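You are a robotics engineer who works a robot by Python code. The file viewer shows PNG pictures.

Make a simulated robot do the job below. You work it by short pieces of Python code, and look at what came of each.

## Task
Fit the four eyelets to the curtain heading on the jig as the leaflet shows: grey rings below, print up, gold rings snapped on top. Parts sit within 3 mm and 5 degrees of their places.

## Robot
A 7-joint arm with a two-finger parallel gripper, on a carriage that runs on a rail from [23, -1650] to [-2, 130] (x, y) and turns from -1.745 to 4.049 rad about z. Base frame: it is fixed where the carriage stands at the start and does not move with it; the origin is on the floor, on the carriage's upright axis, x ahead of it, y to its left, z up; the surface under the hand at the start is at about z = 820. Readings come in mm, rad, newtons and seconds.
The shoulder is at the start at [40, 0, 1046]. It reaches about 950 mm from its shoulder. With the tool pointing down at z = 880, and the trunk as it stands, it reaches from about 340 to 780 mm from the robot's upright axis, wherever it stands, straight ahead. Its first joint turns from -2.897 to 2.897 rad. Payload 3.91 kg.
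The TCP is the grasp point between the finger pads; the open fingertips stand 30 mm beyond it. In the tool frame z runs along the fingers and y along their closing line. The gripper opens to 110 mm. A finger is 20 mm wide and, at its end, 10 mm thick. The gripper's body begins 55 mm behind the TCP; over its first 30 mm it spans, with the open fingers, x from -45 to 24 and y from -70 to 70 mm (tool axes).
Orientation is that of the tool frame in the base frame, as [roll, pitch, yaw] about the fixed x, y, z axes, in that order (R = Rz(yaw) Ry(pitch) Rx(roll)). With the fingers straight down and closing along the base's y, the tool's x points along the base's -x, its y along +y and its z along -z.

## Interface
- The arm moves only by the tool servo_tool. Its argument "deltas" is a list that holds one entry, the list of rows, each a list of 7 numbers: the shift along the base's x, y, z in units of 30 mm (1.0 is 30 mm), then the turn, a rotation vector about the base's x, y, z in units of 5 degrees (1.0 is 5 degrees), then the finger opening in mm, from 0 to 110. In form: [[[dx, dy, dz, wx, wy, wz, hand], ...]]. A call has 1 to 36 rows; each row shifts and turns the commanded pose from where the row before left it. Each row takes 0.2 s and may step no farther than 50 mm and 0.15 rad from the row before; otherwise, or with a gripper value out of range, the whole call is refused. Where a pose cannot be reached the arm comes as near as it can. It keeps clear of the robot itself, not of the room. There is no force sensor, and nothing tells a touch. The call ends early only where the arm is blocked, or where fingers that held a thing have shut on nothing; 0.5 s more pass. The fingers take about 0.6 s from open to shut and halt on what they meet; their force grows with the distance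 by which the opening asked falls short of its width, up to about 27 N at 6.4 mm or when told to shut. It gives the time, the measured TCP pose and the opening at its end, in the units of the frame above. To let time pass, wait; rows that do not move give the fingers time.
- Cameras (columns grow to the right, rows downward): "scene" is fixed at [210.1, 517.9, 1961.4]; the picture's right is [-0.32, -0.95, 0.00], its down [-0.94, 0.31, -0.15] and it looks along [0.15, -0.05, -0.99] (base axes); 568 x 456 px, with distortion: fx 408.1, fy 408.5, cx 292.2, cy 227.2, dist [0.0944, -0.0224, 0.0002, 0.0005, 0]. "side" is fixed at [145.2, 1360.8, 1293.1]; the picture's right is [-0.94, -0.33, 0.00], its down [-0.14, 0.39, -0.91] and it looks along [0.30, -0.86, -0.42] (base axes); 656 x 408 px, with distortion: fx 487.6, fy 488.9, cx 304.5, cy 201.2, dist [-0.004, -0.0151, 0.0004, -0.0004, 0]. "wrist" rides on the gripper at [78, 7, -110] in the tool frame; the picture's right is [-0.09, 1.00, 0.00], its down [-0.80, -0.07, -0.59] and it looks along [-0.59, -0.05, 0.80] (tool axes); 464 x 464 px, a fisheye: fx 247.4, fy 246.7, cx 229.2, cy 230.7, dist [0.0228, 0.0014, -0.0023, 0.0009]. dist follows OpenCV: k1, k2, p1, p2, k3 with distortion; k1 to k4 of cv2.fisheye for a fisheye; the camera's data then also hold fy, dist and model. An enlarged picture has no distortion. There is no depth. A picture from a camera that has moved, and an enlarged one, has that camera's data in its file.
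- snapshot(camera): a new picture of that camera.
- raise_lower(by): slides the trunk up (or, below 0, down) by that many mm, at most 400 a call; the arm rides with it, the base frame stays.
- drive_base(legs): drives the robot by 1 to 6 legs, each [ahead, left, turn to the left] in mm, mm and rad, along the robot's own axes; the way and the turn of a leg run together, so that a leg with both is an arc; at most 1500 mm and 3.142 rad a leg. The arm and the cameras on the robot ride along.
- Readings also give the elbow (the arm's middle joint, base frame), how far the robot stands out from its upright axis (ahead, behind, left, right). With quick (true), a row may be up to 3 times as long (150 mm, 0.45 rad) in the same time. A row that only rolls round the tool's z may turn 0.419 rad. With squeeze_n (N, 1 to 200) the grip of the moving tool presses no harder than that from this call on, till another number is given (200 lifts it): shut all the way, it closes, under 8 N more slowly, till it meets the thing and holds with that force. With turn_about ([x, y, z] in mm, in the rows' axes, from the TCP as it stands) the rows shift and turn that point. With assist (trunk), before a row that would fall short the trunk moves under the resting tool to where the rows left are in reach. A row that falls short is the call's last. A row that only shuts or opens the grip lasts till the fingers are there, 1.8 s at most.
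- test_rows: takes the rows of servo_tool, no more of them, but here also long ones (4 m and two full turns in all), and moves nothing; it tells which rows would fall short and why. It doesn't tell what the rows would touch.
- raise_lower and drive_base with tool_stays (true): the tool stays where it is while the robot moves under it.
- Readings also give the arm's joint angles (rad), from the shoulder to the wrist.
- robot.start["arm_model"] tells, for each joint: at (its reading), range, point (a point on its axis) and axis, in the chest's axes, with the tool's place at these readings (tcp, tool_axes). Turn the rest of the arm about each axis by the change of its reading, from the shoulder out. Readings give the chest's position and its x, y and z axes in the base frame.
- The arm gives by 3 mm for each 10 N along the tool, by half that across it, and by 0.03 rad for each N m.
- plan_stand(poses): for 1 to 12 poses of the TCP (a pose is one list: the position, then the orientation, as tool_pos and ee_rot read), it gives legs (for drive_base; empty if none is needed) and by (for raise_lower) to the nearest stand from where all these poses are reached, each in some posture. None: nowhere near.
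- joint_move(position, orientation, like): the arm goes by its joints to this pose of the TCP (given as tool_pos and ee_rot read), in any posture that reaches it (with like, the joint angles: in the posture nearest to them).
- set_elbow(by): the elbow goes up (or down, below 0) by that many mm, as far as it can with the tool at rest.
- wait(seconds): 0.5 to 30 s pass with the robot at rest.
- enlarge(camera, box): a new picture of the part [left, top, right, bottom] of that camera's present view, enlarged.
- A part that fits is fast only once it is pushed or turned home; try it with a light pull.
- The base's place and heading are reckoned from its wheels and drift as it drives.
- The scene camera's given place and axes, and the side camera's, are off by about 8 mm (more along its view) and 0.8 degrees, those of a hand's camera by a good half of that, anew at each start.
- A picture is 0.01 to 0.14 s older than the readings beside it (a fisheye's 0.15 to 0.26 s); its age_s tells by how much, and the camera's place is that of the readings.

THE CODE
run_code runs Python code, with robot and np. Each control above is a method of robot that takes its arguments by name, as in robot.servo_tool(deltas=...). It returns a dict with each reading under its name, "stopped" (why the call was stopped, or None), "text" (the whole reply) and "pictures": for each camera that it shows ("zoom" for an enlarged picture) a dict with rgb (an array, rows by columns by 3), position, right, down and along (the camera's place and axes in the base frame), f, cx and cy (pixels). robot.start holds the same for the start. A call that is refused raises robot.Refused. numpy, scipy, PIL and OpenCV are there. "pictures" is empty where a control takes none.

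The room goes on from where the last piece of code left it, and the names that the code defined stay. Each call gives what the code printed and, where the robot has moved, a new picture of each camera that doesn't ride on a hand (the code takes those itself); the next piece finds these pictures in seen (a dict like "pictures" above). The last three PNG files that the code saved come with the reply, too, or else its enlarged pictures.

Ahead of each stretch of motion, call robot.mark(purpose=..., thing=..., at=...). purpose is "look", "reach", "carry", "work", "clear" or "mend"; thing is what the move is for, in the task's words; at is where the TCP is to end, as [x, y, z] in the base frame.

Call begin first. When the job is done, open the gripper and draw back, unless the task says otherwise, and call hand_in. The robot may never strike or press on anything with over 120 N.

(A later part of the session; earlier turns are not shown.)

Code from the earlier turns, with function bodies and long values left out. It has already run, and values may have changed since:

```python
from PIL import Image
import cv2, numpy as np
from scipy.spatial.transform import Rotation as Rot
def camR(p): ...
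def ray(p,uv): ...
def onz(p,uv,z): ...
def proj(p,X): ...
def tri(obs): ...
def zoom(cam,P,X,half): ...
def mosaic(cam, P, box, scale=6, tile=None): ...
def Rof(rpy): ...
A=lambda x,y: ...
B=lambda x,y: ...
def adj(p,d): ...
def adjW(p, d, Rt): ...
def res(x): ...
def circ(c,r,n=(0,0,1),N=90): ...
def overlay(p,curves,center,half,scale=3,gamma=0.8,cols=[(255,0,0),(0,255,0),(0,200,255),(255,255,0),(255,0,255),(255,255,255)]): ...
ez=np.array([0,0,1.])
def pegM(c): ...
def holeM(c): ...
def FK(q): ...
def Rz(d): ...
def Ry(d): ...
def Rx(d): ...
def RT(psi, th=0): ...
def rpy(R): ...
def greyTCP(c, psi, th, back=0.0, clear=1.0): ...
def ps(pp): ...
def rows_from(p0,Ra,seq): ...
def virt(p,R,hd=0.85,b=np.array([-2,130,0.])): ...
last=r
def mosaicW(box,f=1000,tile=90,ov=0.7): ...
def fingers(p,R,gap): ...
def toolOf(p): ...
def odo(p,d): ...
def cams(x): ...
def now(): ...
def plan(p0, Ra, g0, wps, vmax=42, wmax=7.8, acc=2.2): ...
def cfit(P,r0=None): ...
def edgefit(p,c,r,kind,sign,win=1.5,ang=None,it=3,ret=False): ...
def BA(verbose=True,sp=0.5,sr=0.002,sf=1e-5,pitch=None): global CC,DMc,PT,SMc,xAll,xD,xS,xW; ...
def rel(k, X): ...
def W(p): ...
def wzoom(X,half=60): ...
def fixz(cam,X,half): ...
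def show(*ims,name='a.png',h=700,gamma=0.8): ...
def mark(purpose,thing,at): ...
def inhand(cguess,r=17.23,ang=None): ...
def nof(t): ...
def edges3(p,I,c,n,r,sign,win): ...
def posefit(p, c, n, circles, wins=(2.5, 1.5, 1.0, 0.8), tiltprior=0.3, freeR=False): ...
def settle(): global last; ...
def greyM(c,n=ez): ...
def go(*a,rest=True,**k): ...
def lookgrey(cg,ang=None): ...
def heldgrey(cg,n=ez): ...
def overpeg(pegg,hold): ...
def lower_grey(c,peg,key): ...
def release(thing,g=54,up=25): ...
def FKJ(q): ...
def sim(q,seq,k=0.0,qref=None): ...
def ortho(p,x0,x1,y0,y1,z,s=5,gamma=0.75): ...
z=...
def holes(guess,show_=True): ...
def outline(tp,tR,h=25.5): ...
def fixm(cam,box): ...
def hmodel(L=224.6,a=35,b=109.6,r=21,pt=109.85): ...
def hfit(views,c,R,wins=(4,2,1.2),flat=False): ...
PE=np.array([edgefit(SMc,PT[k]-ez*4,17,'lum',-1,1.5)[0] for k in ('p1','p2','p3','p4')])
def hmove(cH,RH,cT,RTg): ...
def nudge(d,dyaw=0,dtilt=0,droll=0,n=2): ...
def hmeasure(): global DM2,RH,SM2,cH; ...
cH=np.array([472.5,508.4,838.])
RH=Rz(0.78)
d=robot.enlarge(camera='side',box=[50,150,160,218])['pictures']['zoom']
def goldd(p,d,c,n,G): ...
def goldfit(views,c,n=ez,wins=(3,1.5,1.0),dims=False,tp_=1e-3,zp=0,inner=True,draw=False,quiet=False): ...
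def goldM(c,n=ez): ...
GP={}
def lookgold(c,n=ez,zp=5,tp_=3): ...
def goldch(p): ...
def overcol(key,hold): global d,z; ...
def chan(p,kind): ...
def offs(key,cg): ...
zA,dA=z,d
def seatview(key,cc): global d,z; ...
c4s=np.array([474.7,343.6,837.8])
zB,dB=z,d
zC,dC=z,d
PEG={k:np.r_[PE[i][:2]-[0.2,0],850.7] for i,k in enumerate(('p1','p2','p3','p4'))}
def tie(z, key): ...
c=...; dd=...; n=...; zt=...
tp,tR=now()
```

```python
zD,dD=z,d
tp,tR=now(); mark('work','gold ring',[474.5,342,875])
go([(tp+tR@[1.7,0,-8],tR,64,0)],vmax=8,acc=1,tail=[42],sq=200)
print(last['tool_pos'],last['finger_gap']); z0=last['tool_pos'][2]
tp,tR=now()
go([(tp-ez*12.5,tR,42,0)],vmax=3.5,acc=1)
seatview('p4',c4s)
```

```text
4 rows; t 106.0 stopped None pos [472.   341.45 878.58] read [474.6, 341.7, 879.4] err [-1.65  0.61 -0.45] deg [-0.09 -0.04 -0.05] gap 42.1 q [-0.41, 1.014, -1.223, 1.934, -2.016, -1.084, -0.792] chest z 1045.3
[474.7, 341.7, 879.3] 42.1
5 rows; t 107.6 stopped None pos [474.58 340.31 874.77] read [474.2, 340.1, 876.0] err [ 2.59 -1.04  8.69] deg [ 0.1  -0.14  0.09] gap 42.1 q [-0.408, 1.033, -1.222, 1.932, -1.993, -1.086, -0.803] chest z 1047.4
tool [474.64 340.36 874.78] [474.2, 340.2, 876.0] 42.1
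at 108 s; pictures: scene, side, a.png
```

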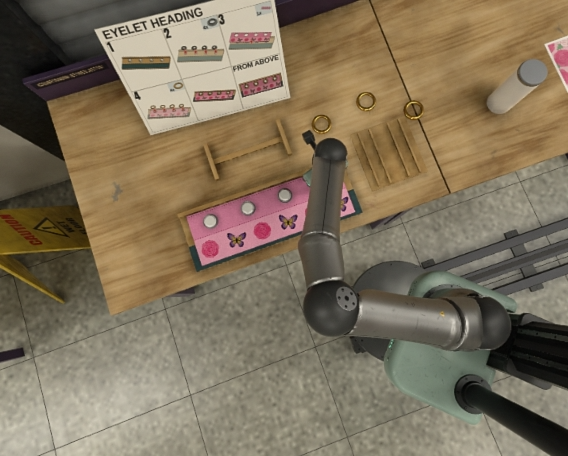

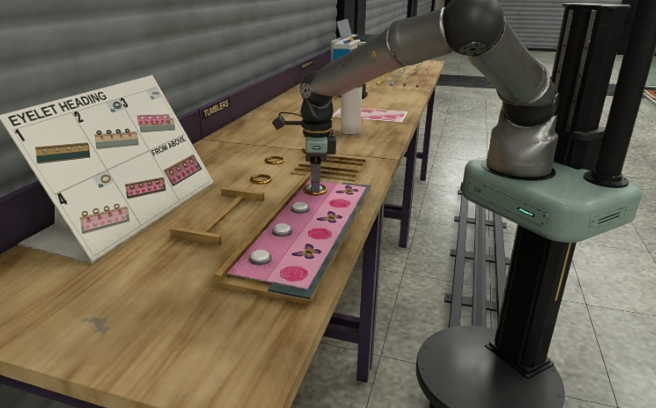

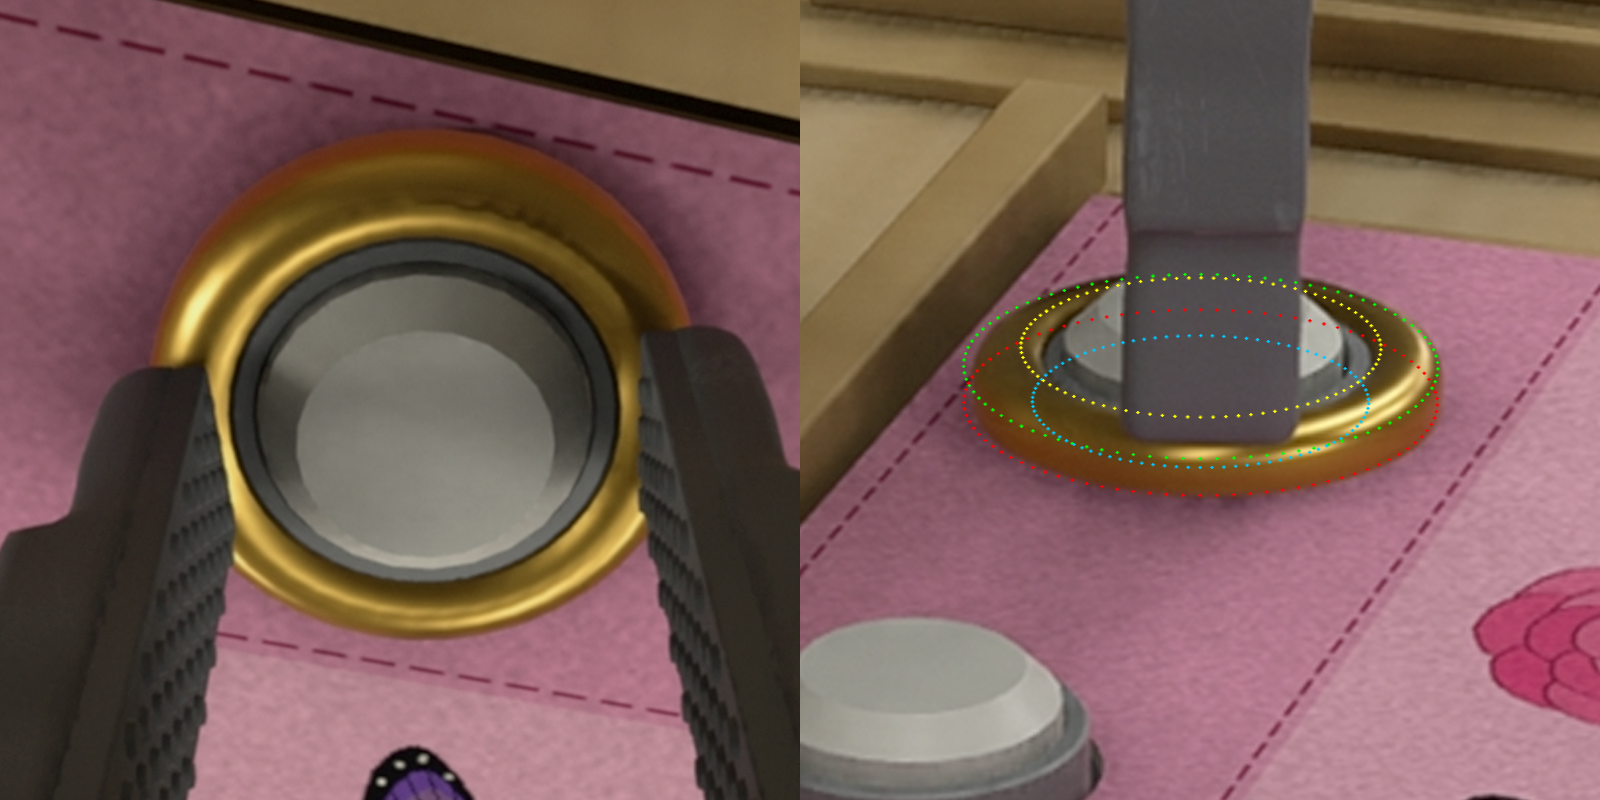

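```python
zE,dE=z,d
tp,tR=now()
go([(tp+ez*11.5,tR,42,0)],vmax=6,acc=1,tail=[65])
seatview('p4',c4s)
show(*[overlay(q,goldM(c4s)[:1],c4s,95,3.2) for q in (dD,dE,d)],h=600)
```

```text
4 rows; t 109.2 stopped None pos [473.05 341.06 878.26] read [473.2, 341.9, 877.8] err [-1.58  0.7  -8.02] deg [-0.17 -0.36  0.06] gap 65.2 q [-0.417, 1.028, -1.229, 1.937, -2.0, -1.082, -0.798] chest z 1046.7
tool [473.08 340.96 878.35] [473.2, 341.9, 877.8] 65.2
at 110 s; pictures: scene, side, a.png
```

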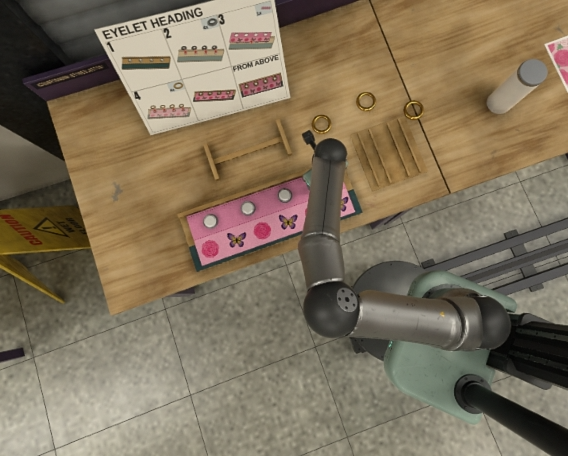

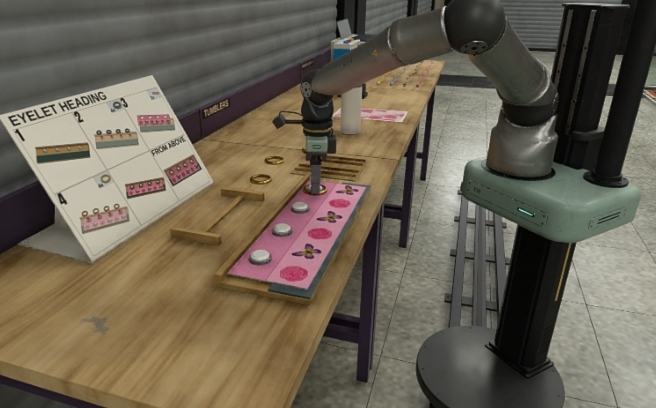

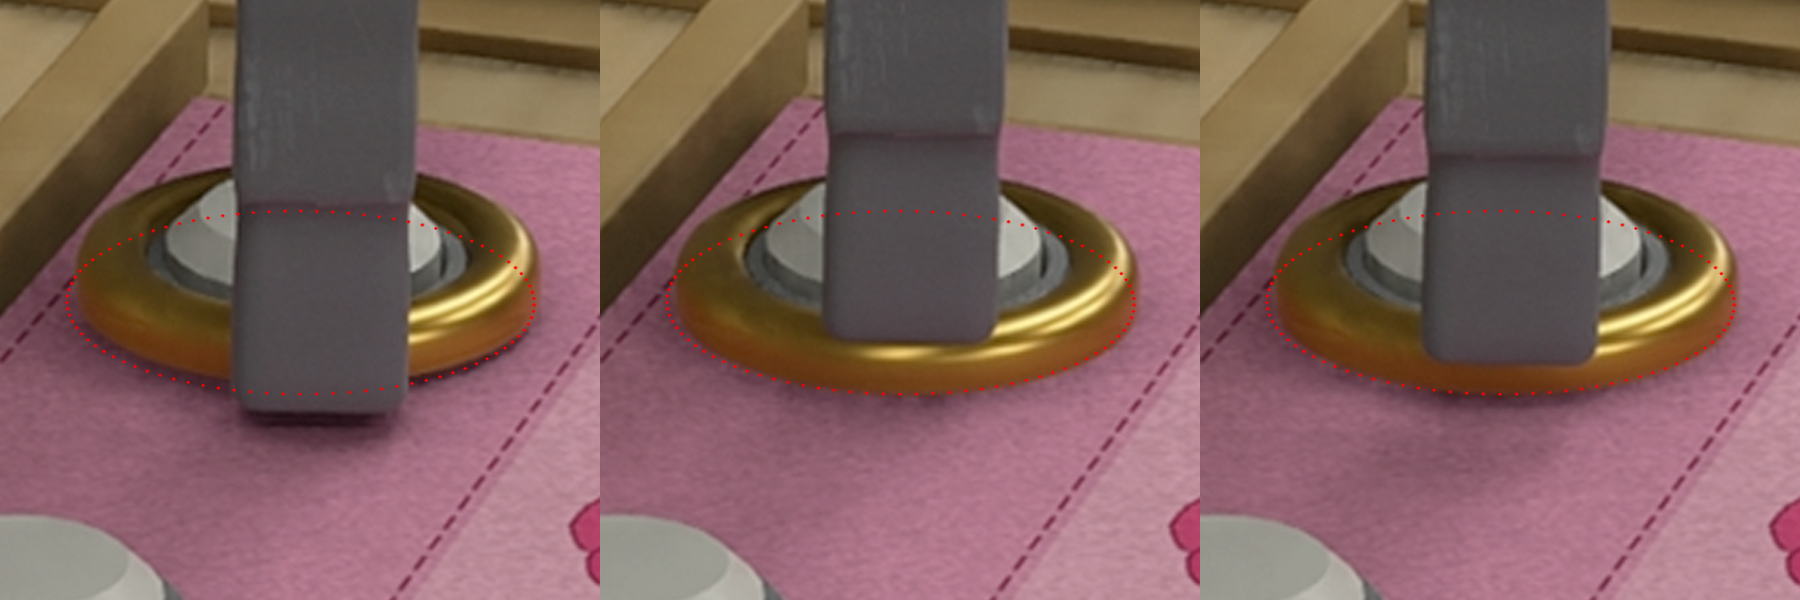

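```python
dF=d
tp,tR=now(); mark('work','gold ring',tp-ez*5.5)
go([(tp-ez*7.5,tR,65,0)],vmax=7,acc=1,tail=[0],sq=10)
d0=fixz('side',c4s,54); print(last['tool_pos'],last['finger_gap'])
tp,tR=now()
go([(tp+ez*2.2,tR,0,0)],vmax=2,acc=1)
seatview('p4',c4s)
hl=np.array([[x,-224.7,0] for x in np.linspace(-110,35,60)])@RH.T+cH
show(*[overlay(q,goldM(c4s)[:1]+[hl],c4s,125,3) for q in (d0,d)],h=750)
```

```text
4 rows; t 111.8 stopped None pos [472.69 340.37 870.84] read [472.9, 341.8, 871.4] err [-0.39 -0.58 -0.  ] deg [ 0.12  0.18 -0.14] gap 55.9 q [-0.41, 1.033, -1.215, 1.941, -1.99, -1.073, -0.805] chest z 1046.8
[473.0, 341.8, 871.5] 55.9
3 rows; t 113.0 stopped None pos [473.74 341.94 870.82] read [473.3, 342.2, 871.9] err [ 1.    1.5  -2.32] deg [-0.1   0.27  0.09] gap 55.9 q [-0.407, 1.035, -1.213, 1.934, -1.995, -1.08, -0.801] chest z 1046.7
tool [473.78 341.96 870.85] [473.6, 341.0, 872.2] 55.9
at 114 s; pictures: scene, side, a.png
```

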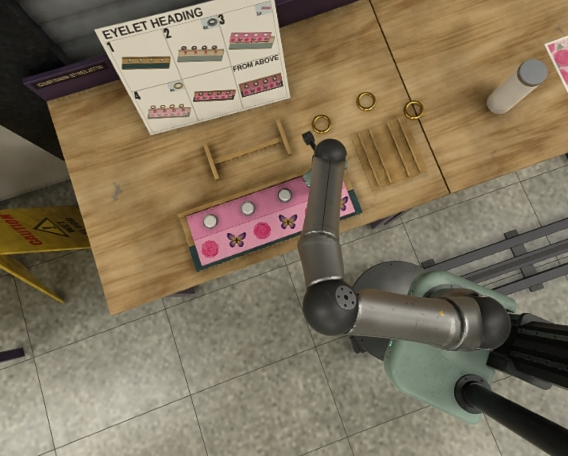

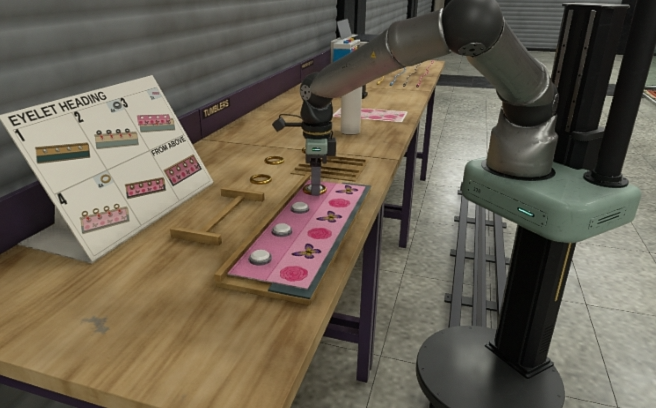

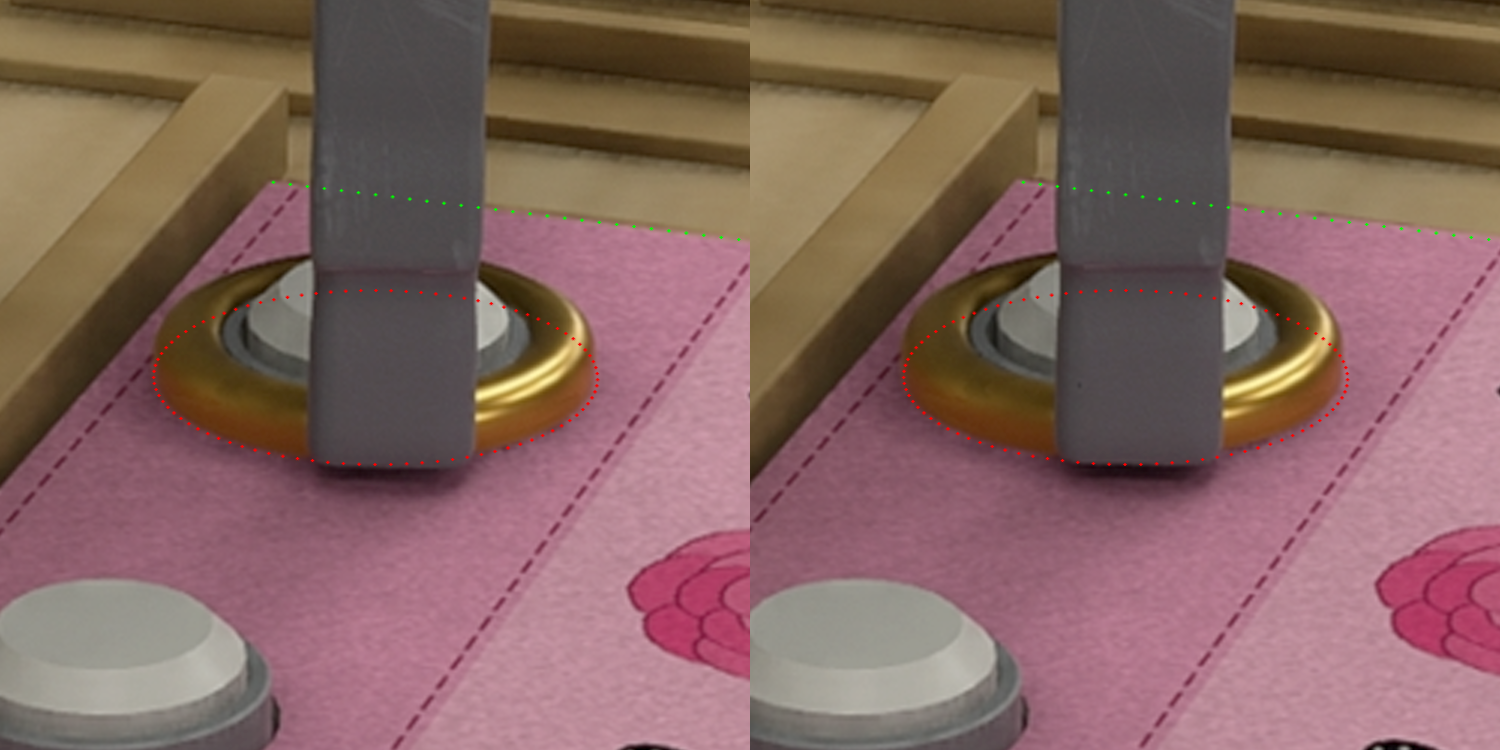

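```python
tp,tR=now()
go([(tp+ez*1.6,tR,0,0)],vmax=2,acc=1)
seatview('p4',c4s)
show(*[overlay(q,goldM(c4s)[:1]+[hl],c4s,125,3) for q in (d0,d)],h=750)
```

```text
2 rows; t 114.1 stopped None pos [472.95 340.56 873.28] read [473.1, 340.2, 873.2] err [-0.83 -1.39  0.83] deg [-0.17 -0.1  -0.03] gap 55.9 q [-0.41, 1.031, -1.218, 1.936, -1.998, -1.08, -0.798] chest z 1046.8
tool [473.01 340.62 873.32] [473.1, 340.2, 873.2] 55.9
at 115 s; pictures: scene, side, a.png
```

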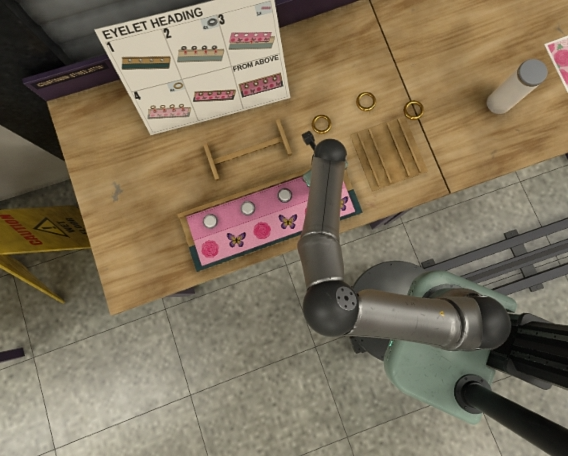

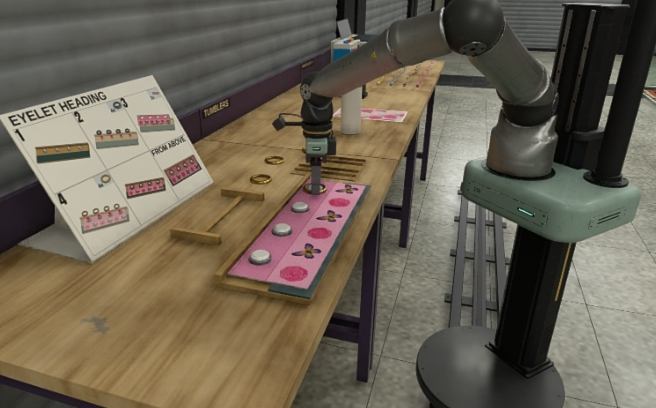

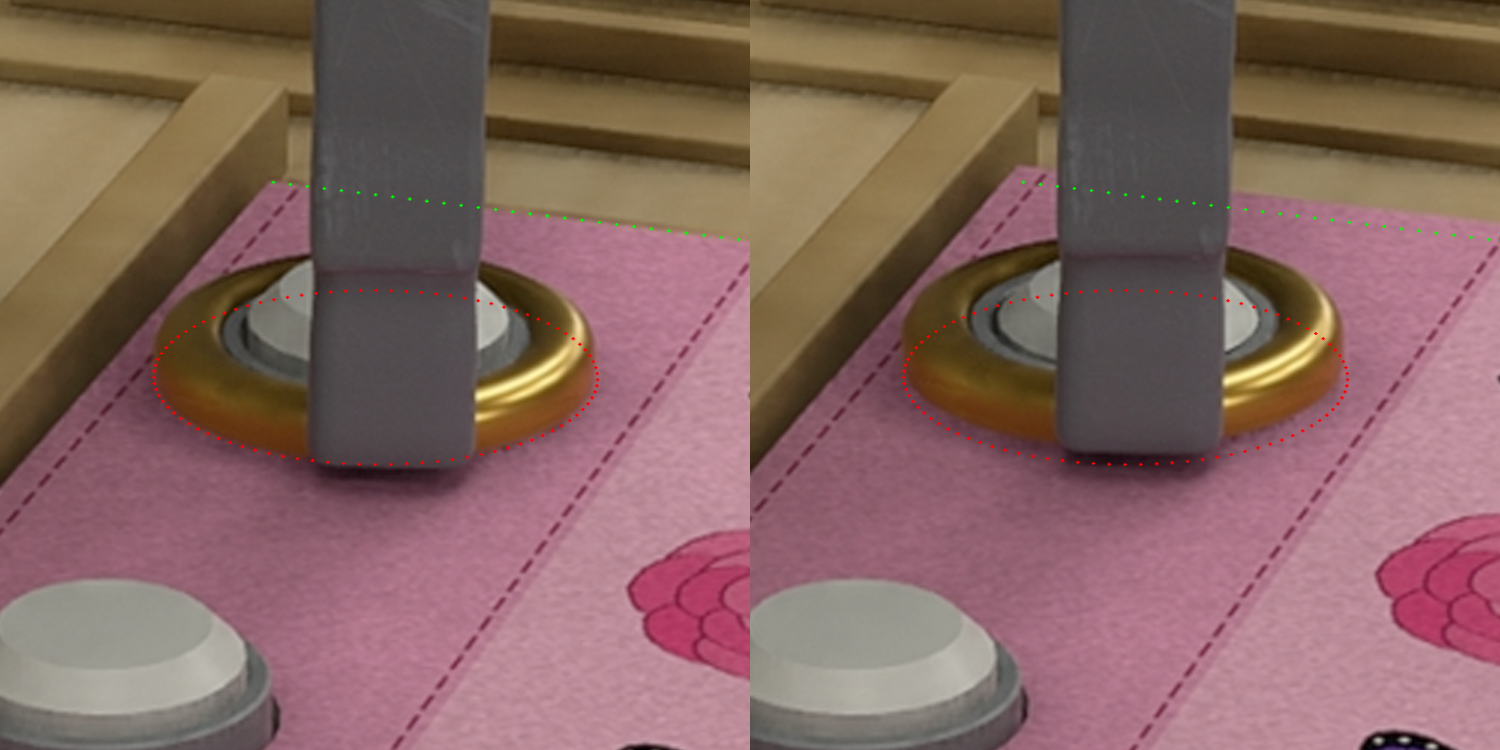

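```python
def setback(dz):
    tp,tR=now(); go([(tp-ez*dz,tR,0,0)],vmax=4,acc=1,rest=False)
    p,R=now(); mark('clear','gold ring',p+ez*25)
    go([(p+ez*25,R,68,0)],head=[68],rest=False,acc=1.2,vmax=25,sq=200)
def pnow():
    p,R=now(); return (p+2*np.array(last['tool_pos']))/3,R
def togold(k,psi):
    c=np.r_[GP[k][0][:2]+[0,-2.5],820.4]; Rg=RT(psi); pg=c+ez*32.9
    p,R=pnow(); u=(pg-p)*[1,1,0];u/=np.linalg.norm(u)
    mark('reach','gold ring',pg)
    go([(p+u*22+ez*14,R,70,18),(pg-u*20+ez*52,Rg,70,30),(pg+ez*20,Rg,70,0,18)],start=(p,R))
    return lookgold(c,ez,zp=5,tp_=30)
GD=dict(ro=28.6,ri=20.5,h1=4.3,H=7.2,rt=26.8,rti=22.)
setback(3.6)
c1,n1=togold('o4',10)
```

```text
2 rows; t 115.3 stopped None pos [472.75 342.15 871.26] read [474.0, 341.4, 870.7] err [-0.26  1.53  1.54] deg [ 0.2  -0.08 -0.04] gap 55.9 q [-0.408, 1.035, -1.213, 1.936, -1.995, -1.077, -0.799] chest z 1046.8
4 rows; t 116.7 stopped None pos [474.03 341.81 894.77] read [474.0, 342.8, 896.8] err [ 1.28 -0.34 -1.48] deg [ 0.44 -0.2  -0.  ] gap 67.7 q [-0.424, 0.995, -1.25, 1.93, -2.035, -1.105, -0.778] chest z 1046.8
8 rows; t 118.8 stopped None pos [643.64 278.38 870.74] read [643.6, 277.3, 872.5] err [ 0.47 -1.42 -2.56] deg [-0.48  0.06  0.02] gap 70.7 q [0.059, 1.229, -1.168, 1.321, -2.026, -1.29, -0.585] chest z 1046.8
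gold bottom [645.89 280.15 820.35] n [-0.059, -0.021, 0.998] dims [-0. -0.  0. -0.] N [[118, 107]] med 0.246
gold bottom [644.51 280.33 817.71] n [-0.038, -0.014, 0.999] dims [ 0. -0. -0.  0.] N [[120, 115]] med 0.193
tool [643.51 278.36 870.89] [643.5, 277.3, 872.6] hold [ 2.75 -1.78 50.53]
at 119 s; pictures: scene, side, a.png
```

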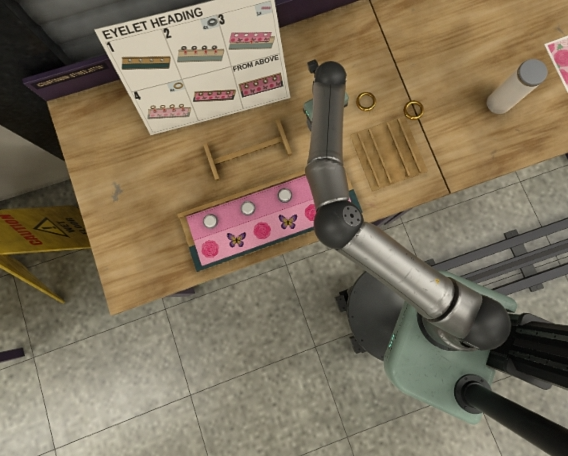

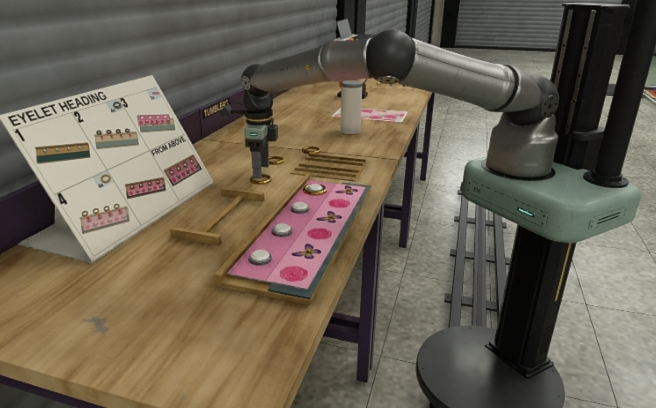

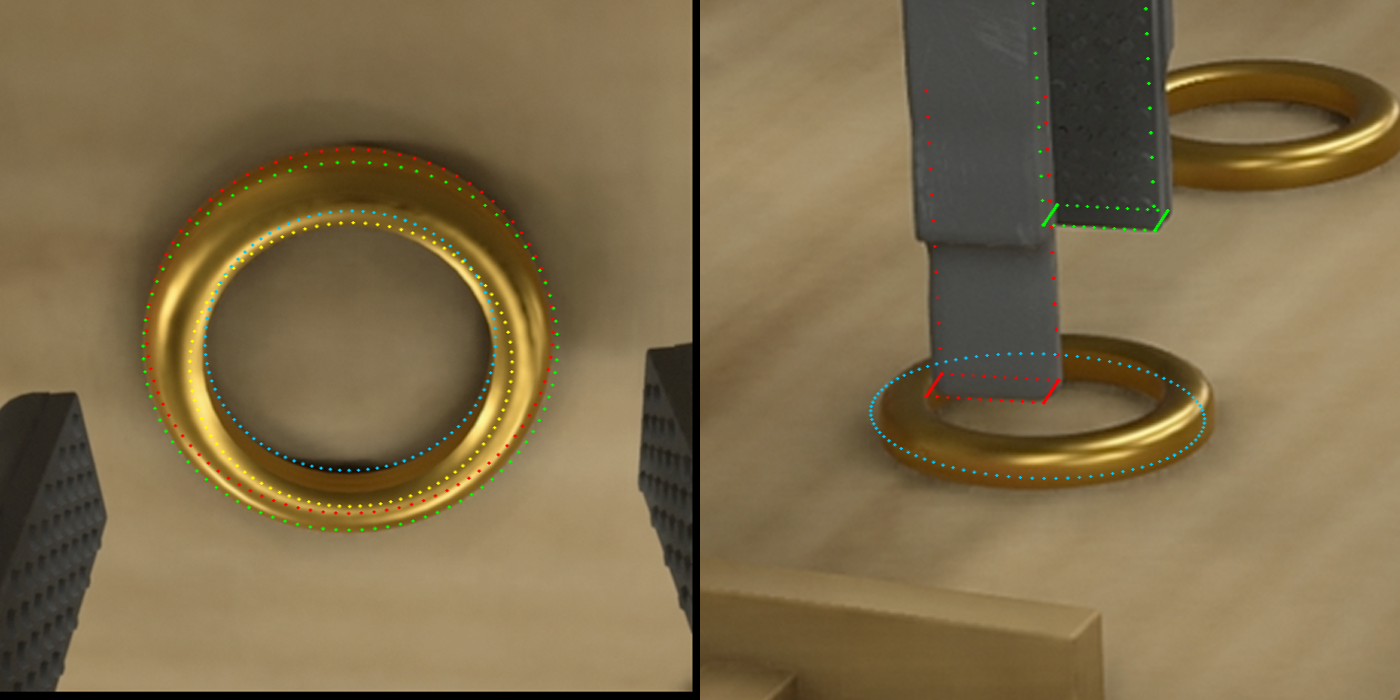

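```python
tp,tR=now(); pg=tp+[1.1,1.9,-19.4]
go([(pg+ez*10,tR,70,4),(pg,tR,70,0)],tail=[0],vmax=9)
tp,tR=now(); print(last['finger_gap'])
c1,n1=lookgold(tp+tR@[0,0,32.8],ez,zp=1,tp_=10)
```

```text
6 rows; t 121.4 stopped None pos [643.77 280.28 852.62] read [643.7, 280.2, 853.0] err [-0.84  0.03  1.13] deg [0.03 0.02 0.02] gap 55.8 q [0.065, 1.255, -1.148, 1.314, -2.011, -1.265, -0.583] chest z 1046.8
55.8
gold bottom [645.54 280.19 819.35] n [-0.052, -0.003, 0.999] dims [-0. -0. -0.  0.] N [[119, 114]] med 0.172
gold bottom [645.07 280.16 818.56] n [-0.043, -0.002, 0.999] dims [ 0. -0.  0.  0.] N [[118, 114]] med 0.165
tool [643.77 280.19 852.62] [643.7, 280.2, 853.0] hold [ 1.82  0.05 33.27]
at 122 s; pictures: scene, side, a.png
```

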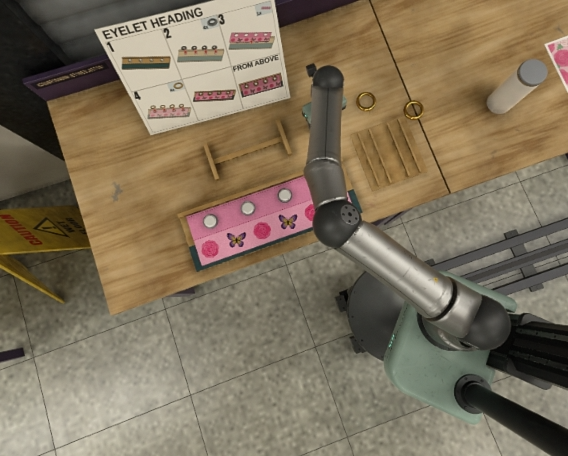

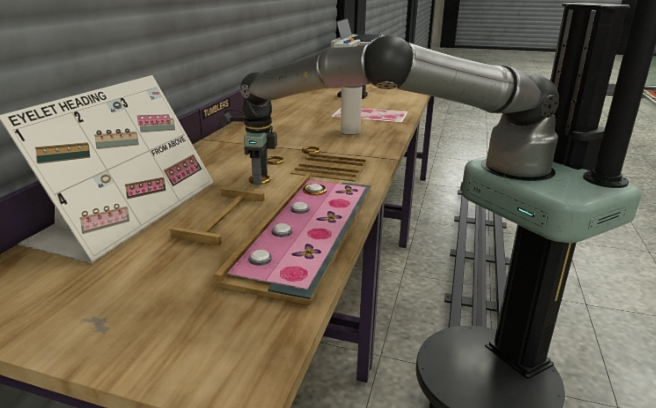

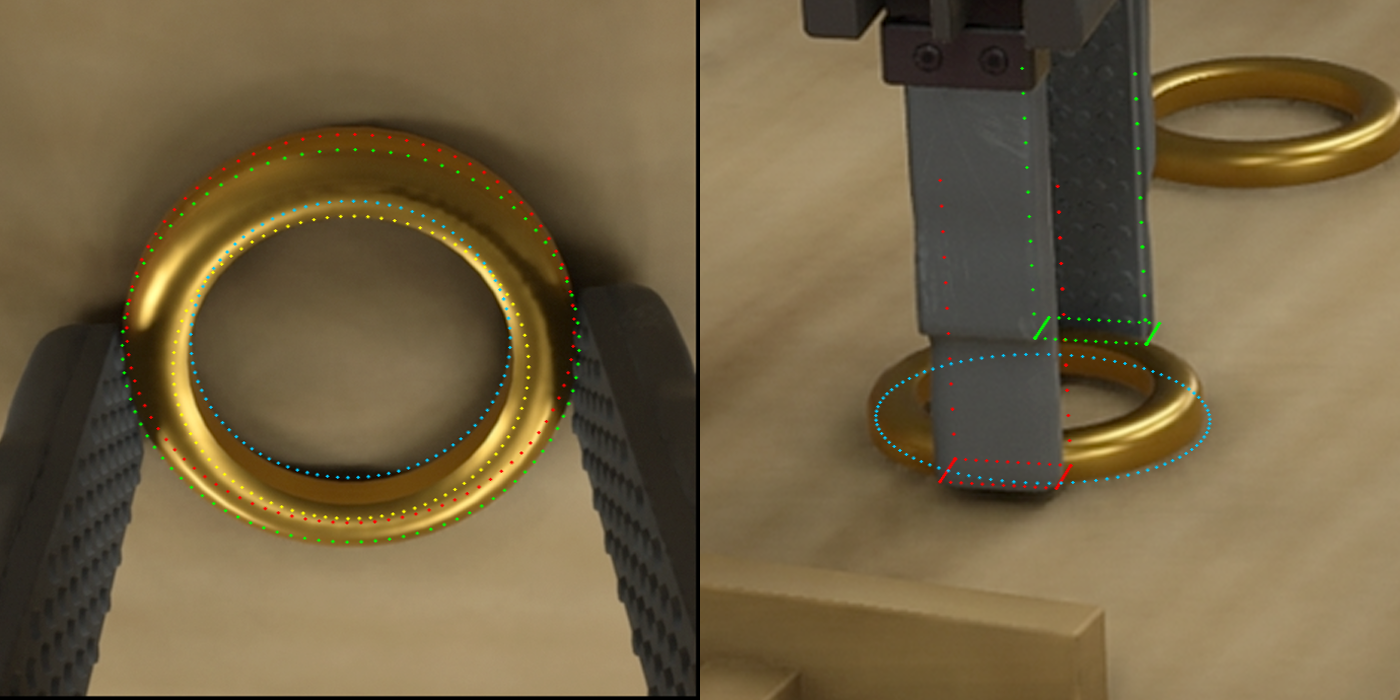

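```python
def aimed(p,X,half=36,s=12):
    a=X-p['position'];D_=np.linalg.norm(a);a=a/D_;r=np.cross(a,ez);r/=np.linalg.norm(r);dn=np.cross(a,r)
    t=np.arange(-half*s,half*s+1)/s;U,V=np.meshgrid(t,t)
    uv=proj(p,X+U.reshape(-1,1)*r+V.reshape(-1,1)*dn).astype(np.float32).reshape(*U.shape,2)
    im=cv2.remap(p['rgb'],uv[...,0],uv[...,1],cv2.INTER_CUBIC);return (255*(im/255.)**0.75).astype(np.uint8),r
def symc(im,y0,y1,r0,r1,s=12,rng=6):
    # column about which the edges in rows y0..y1 (mm), radii r0..r1, mirror best
    a=cv2.GaussianBlur(im.astype(np.float32),(0,0),1.5);h=im.shape[0]//2
    g=np.sqrt((np.gradient(a,axis=1)**2).sum(2));g=np.minimum(g,np.percentile(g,97))[int(h+y0*s):int(h+y1*s)]
    k=np.arange(int(r0*s),int(r1*s));cs=np.arange(-rng*s,rng*s+1);sc=[]
    for c in cs:
        A_=g[:,(h+c+k).clip(0,2*h)];B_=g[:,(h+c-k).clip(0,2*h)];sc.append(((A_-A_.mean())*(B_-B_.mean())).mean())
    return cs[np.argmax(sc)]/s
def aimview(key):
    g=np.r_[PEG[key][:2],843.]
    (i1,r1),(i2,r2)=aimed(z,g+[0,-2,0]),aimed(d,g)
    print('right axes',r1,r2,'centre px 432 / 1297, 12 px per mm')
    Image.fromarray(np.hstack([i1,i2])).save('a.png');return i1,i2,r1,r2
def tocollar(key,hold,psi):
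    p,R=pnow(); Rp=Rz(psi-np.degrees(rpy(R))[2])@R; colg=np.r_[PEG[key][:2]+[0,-1.8],0]; tgt=colg+ez*857.5-Rp@hold
    u=(tgt-p)*[1,1,0];u/=np.linalg.norm(u)
    mark('carry','gold ring',colg+ez*838.6-Rp@hold)
    go([(p+ez*58,R,0,28,32),(tgt-u*18+ez*22,Rp,0,22),(tgt,Rp,0,0,14)],start=(p,R))
    overcol(key,hold); return aimview(key)
hold=np.array([1.4,0,32.6])
i1,i2,r1,r2=tocollar('p3',hold,19)
print('wrist ring',symc(i1,2,14,19,33),'collar',symc(i1,-4,8,11,20.8),'side ring',symc(i2,-20,-12,26,31),'collar',symc(i2,-2,4,15,21))
```

```text
11 rows; t 124.5 stopped None pos [471.82 450.99 889.08] read [472.5, 451.4, 889.2] err [ 0.38 -0.42 -1.02] deg [0.25 0.26 0.07] gap 55.8 q [-0.52, 1.075, -1.218, 1.733, -2.046, -1.187, -0.525] chest z 1044.6
tool [471.85 450.94 889.22] [472.5, 451.3, 889.3] 55.8
right axes [-0.24  0.97  0.  ] [-0.94 -0.34  0.  ] centre px 432 / 1297, 12 px per mm
wrist ring 3.9166666666666665 collar -0.16666666666666666 side ring -0.6666666666666666 collar -0.4166666666666667
at 125 s; pictures: scene, side, a.png
```

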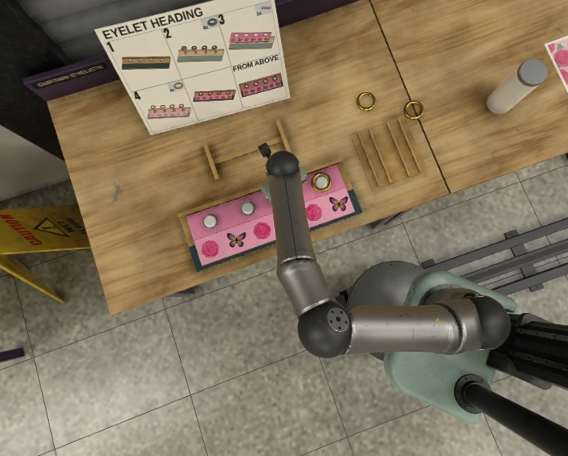

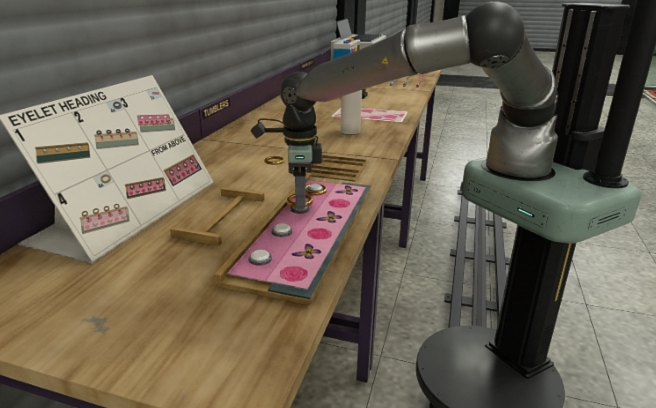

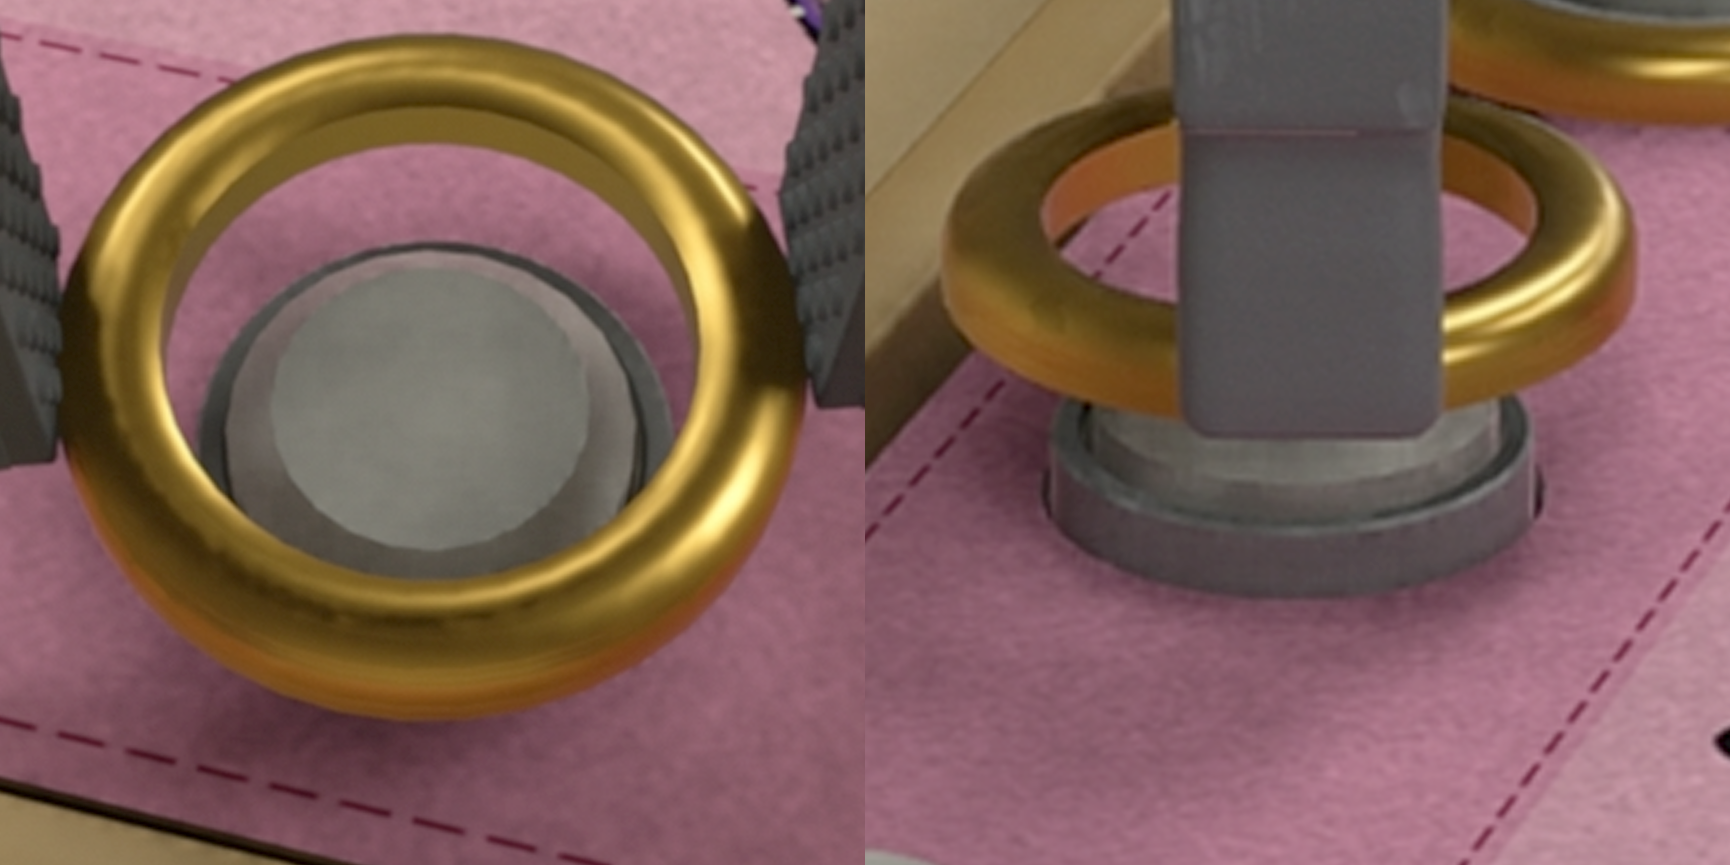

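```python
tp,tR=now(); o=tR@hold; dR=Rot.from_rotvec(np.cross(nof([0.011,0.004]),ez)).as_matrix()
t1=tp+o+[-0.37,0.29,-11.3]-dR@o
go([(t1,dR@tR,0,0)],vmax=6,acc=1.5)
overcol('p3',hold); i1,i2,r1,r2=aimview('p3'); print('side ring',symc(i2,-9,-1,26,31),'wrist peg',symc(i1,-6,4,11,18))
```

```text
4 rows; t 126.2 stopped None pos [470.36 452.25 879.09] read [471.2, 452.1, 879.9] err [-0.76  1.15  1.18] deg [ 0.04 -0.47  0.  ] gap 55.8 q [-0.525, 1.084, -1.204, 1.752, -2.021, -1.148, -0.539] chest z 1044.6
tool [470.32 452.32 879.12] [471.2, 452.2, 880.0] 55.8
right axes [-0.27  0.96  0.  ] [-0.94 -0.34  0.  ] centre px 432 / 1297, 12 px per mm
side ring -0.5833333333333334 wrist peg 0.75
at 127 s; pictures: scene, side, a.png
```

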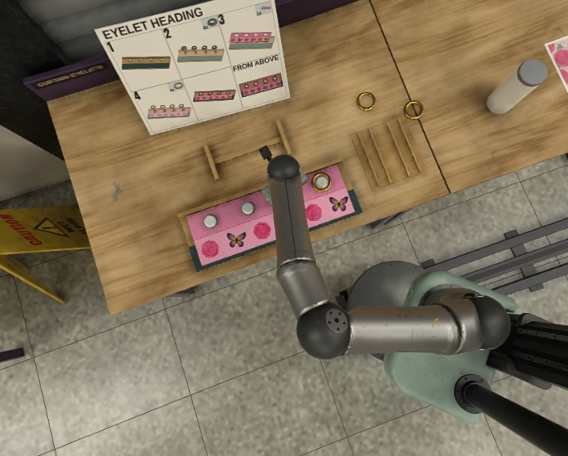

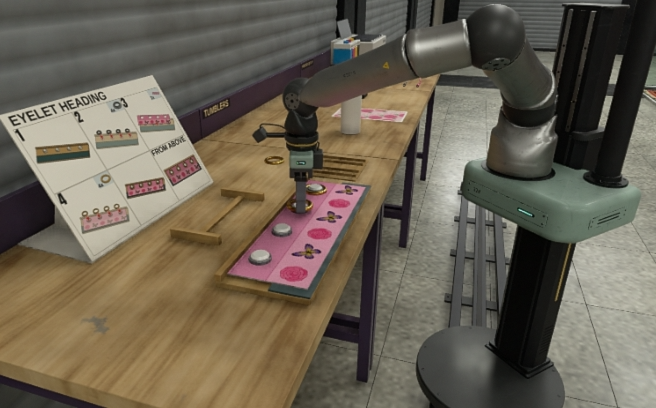

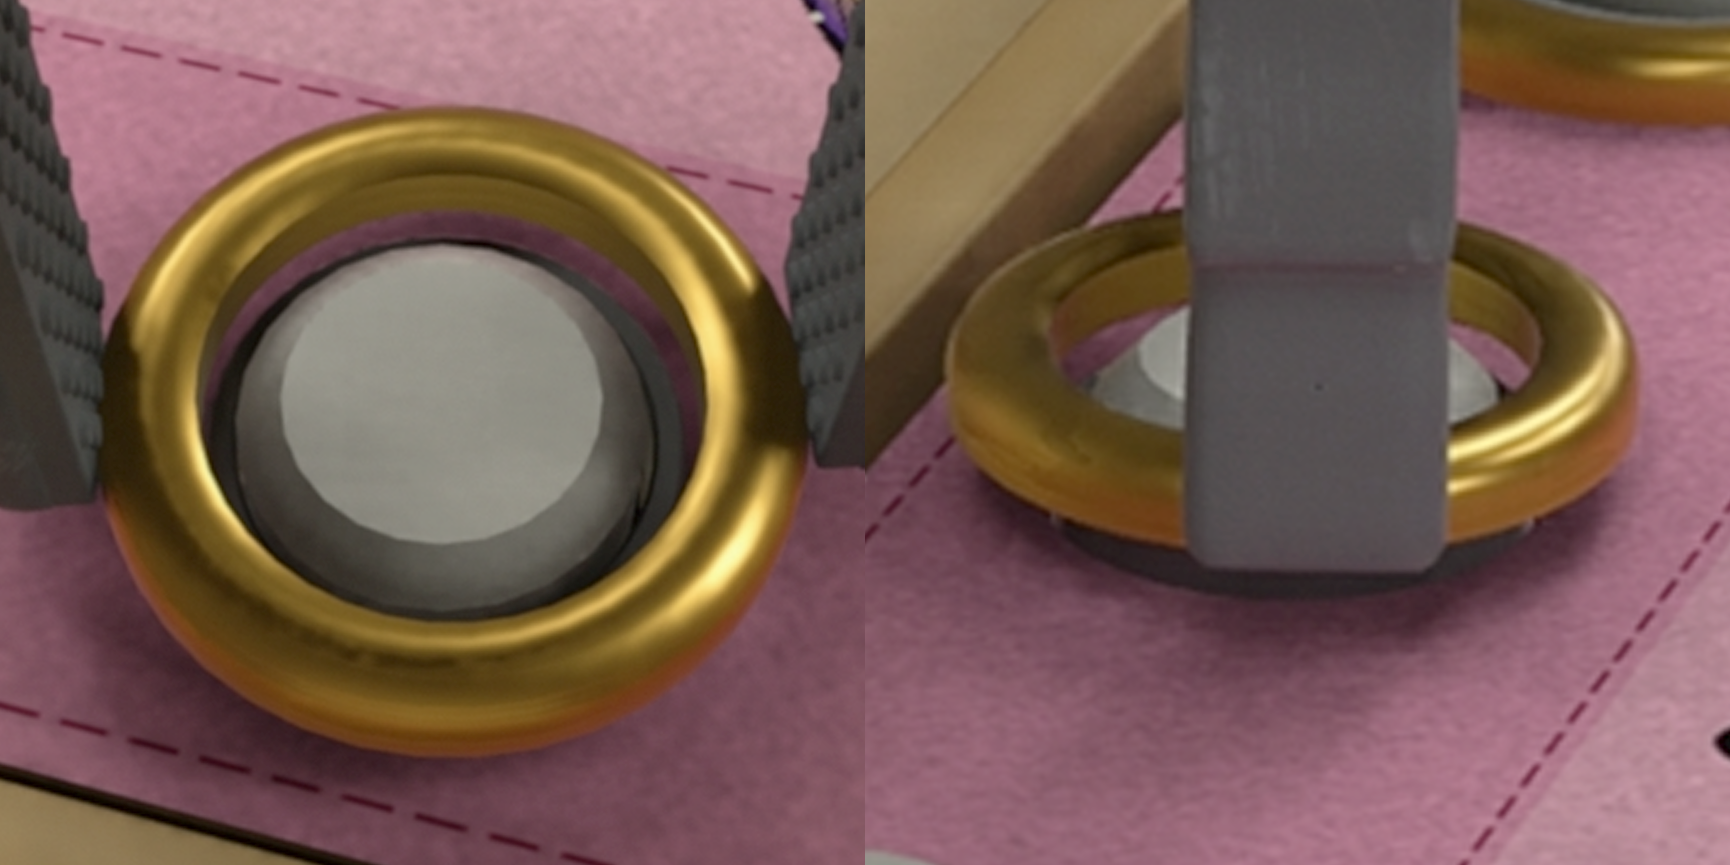

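```python
tp,tR=now()
go([(tp+[0.1,-0.3,-7.2],tR,0,0)],vmax=4,acc=1)
c3s=np.r_[PEG['p3'][:2]+[0.35,0.4],837.8]
seatview('p3',c3s); dA=d
```

```text
3 rows; t 127.6 stopped None pos [469.45 450.66 872.06] read [470.4, 452.0, 872.6] err [-0.97 -1.36  0.14] deg [-0.06  0.09  0.03] gap 55.9 q [-0.522, 1.091, -1.194, 1.756, -2.012, -1.14, -0.545] chest z 1044.6
tool [469.3  450.57 872.12] [470.3, 452.0, 872.6] 55.9
at 128 s; pictures: scene, side, a.png
```

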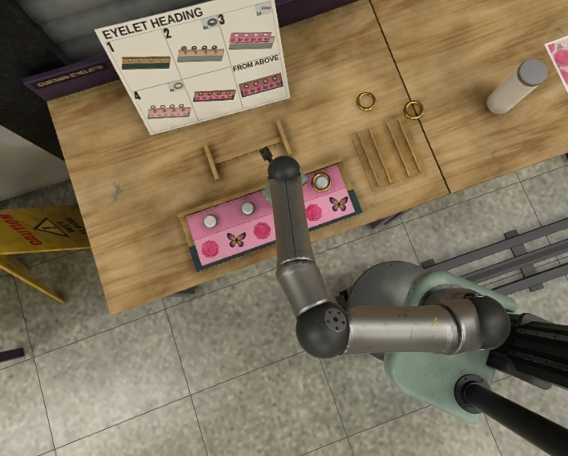

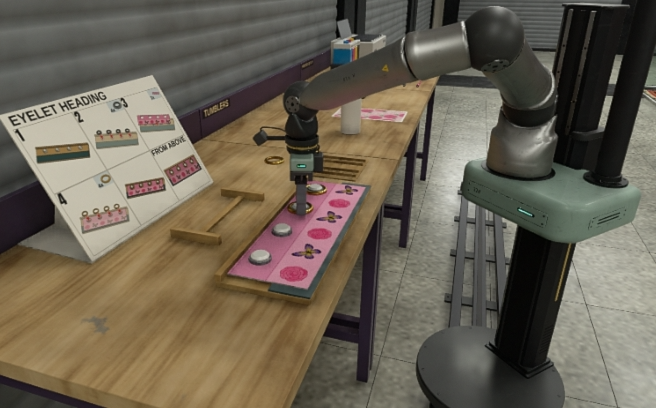

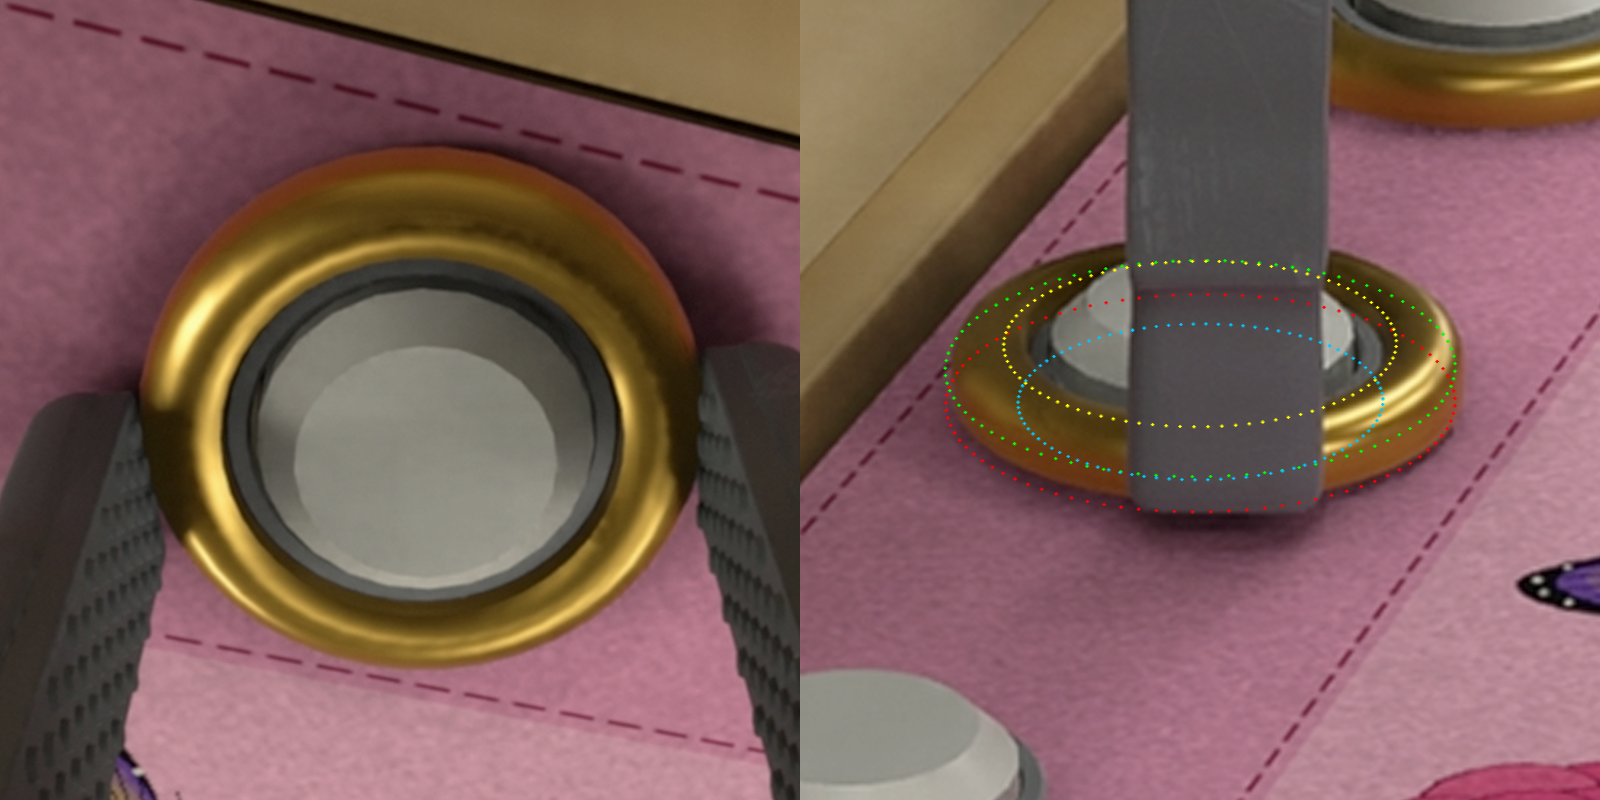

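```python
tp,tR=now(); mark('work','gold ring',tp-ez*1.5)
go([(tp-ez*10.5,tR,0,0)],vmax=3.5,acc=1)
seatview('p3',c3s); dB=d
```

```text
4 rows; t 129.3 stopped None pos [471.6  450.41 869.93] read [473.2, 450.6, 869.6] err [ 2.3  -0.16  8.31] deg [ 0.2  -0.25 -0.27] gap 55.8 q [-0.517, 1.096, -1.187, 1.754, -2.004, -1.131, -0.545] chest z 1045.9
tool [471.66 450.44 869.7 ] [473.2, 450.6, 869.4] 55.7
at 130 s; pictures: scene, side, a.png
```

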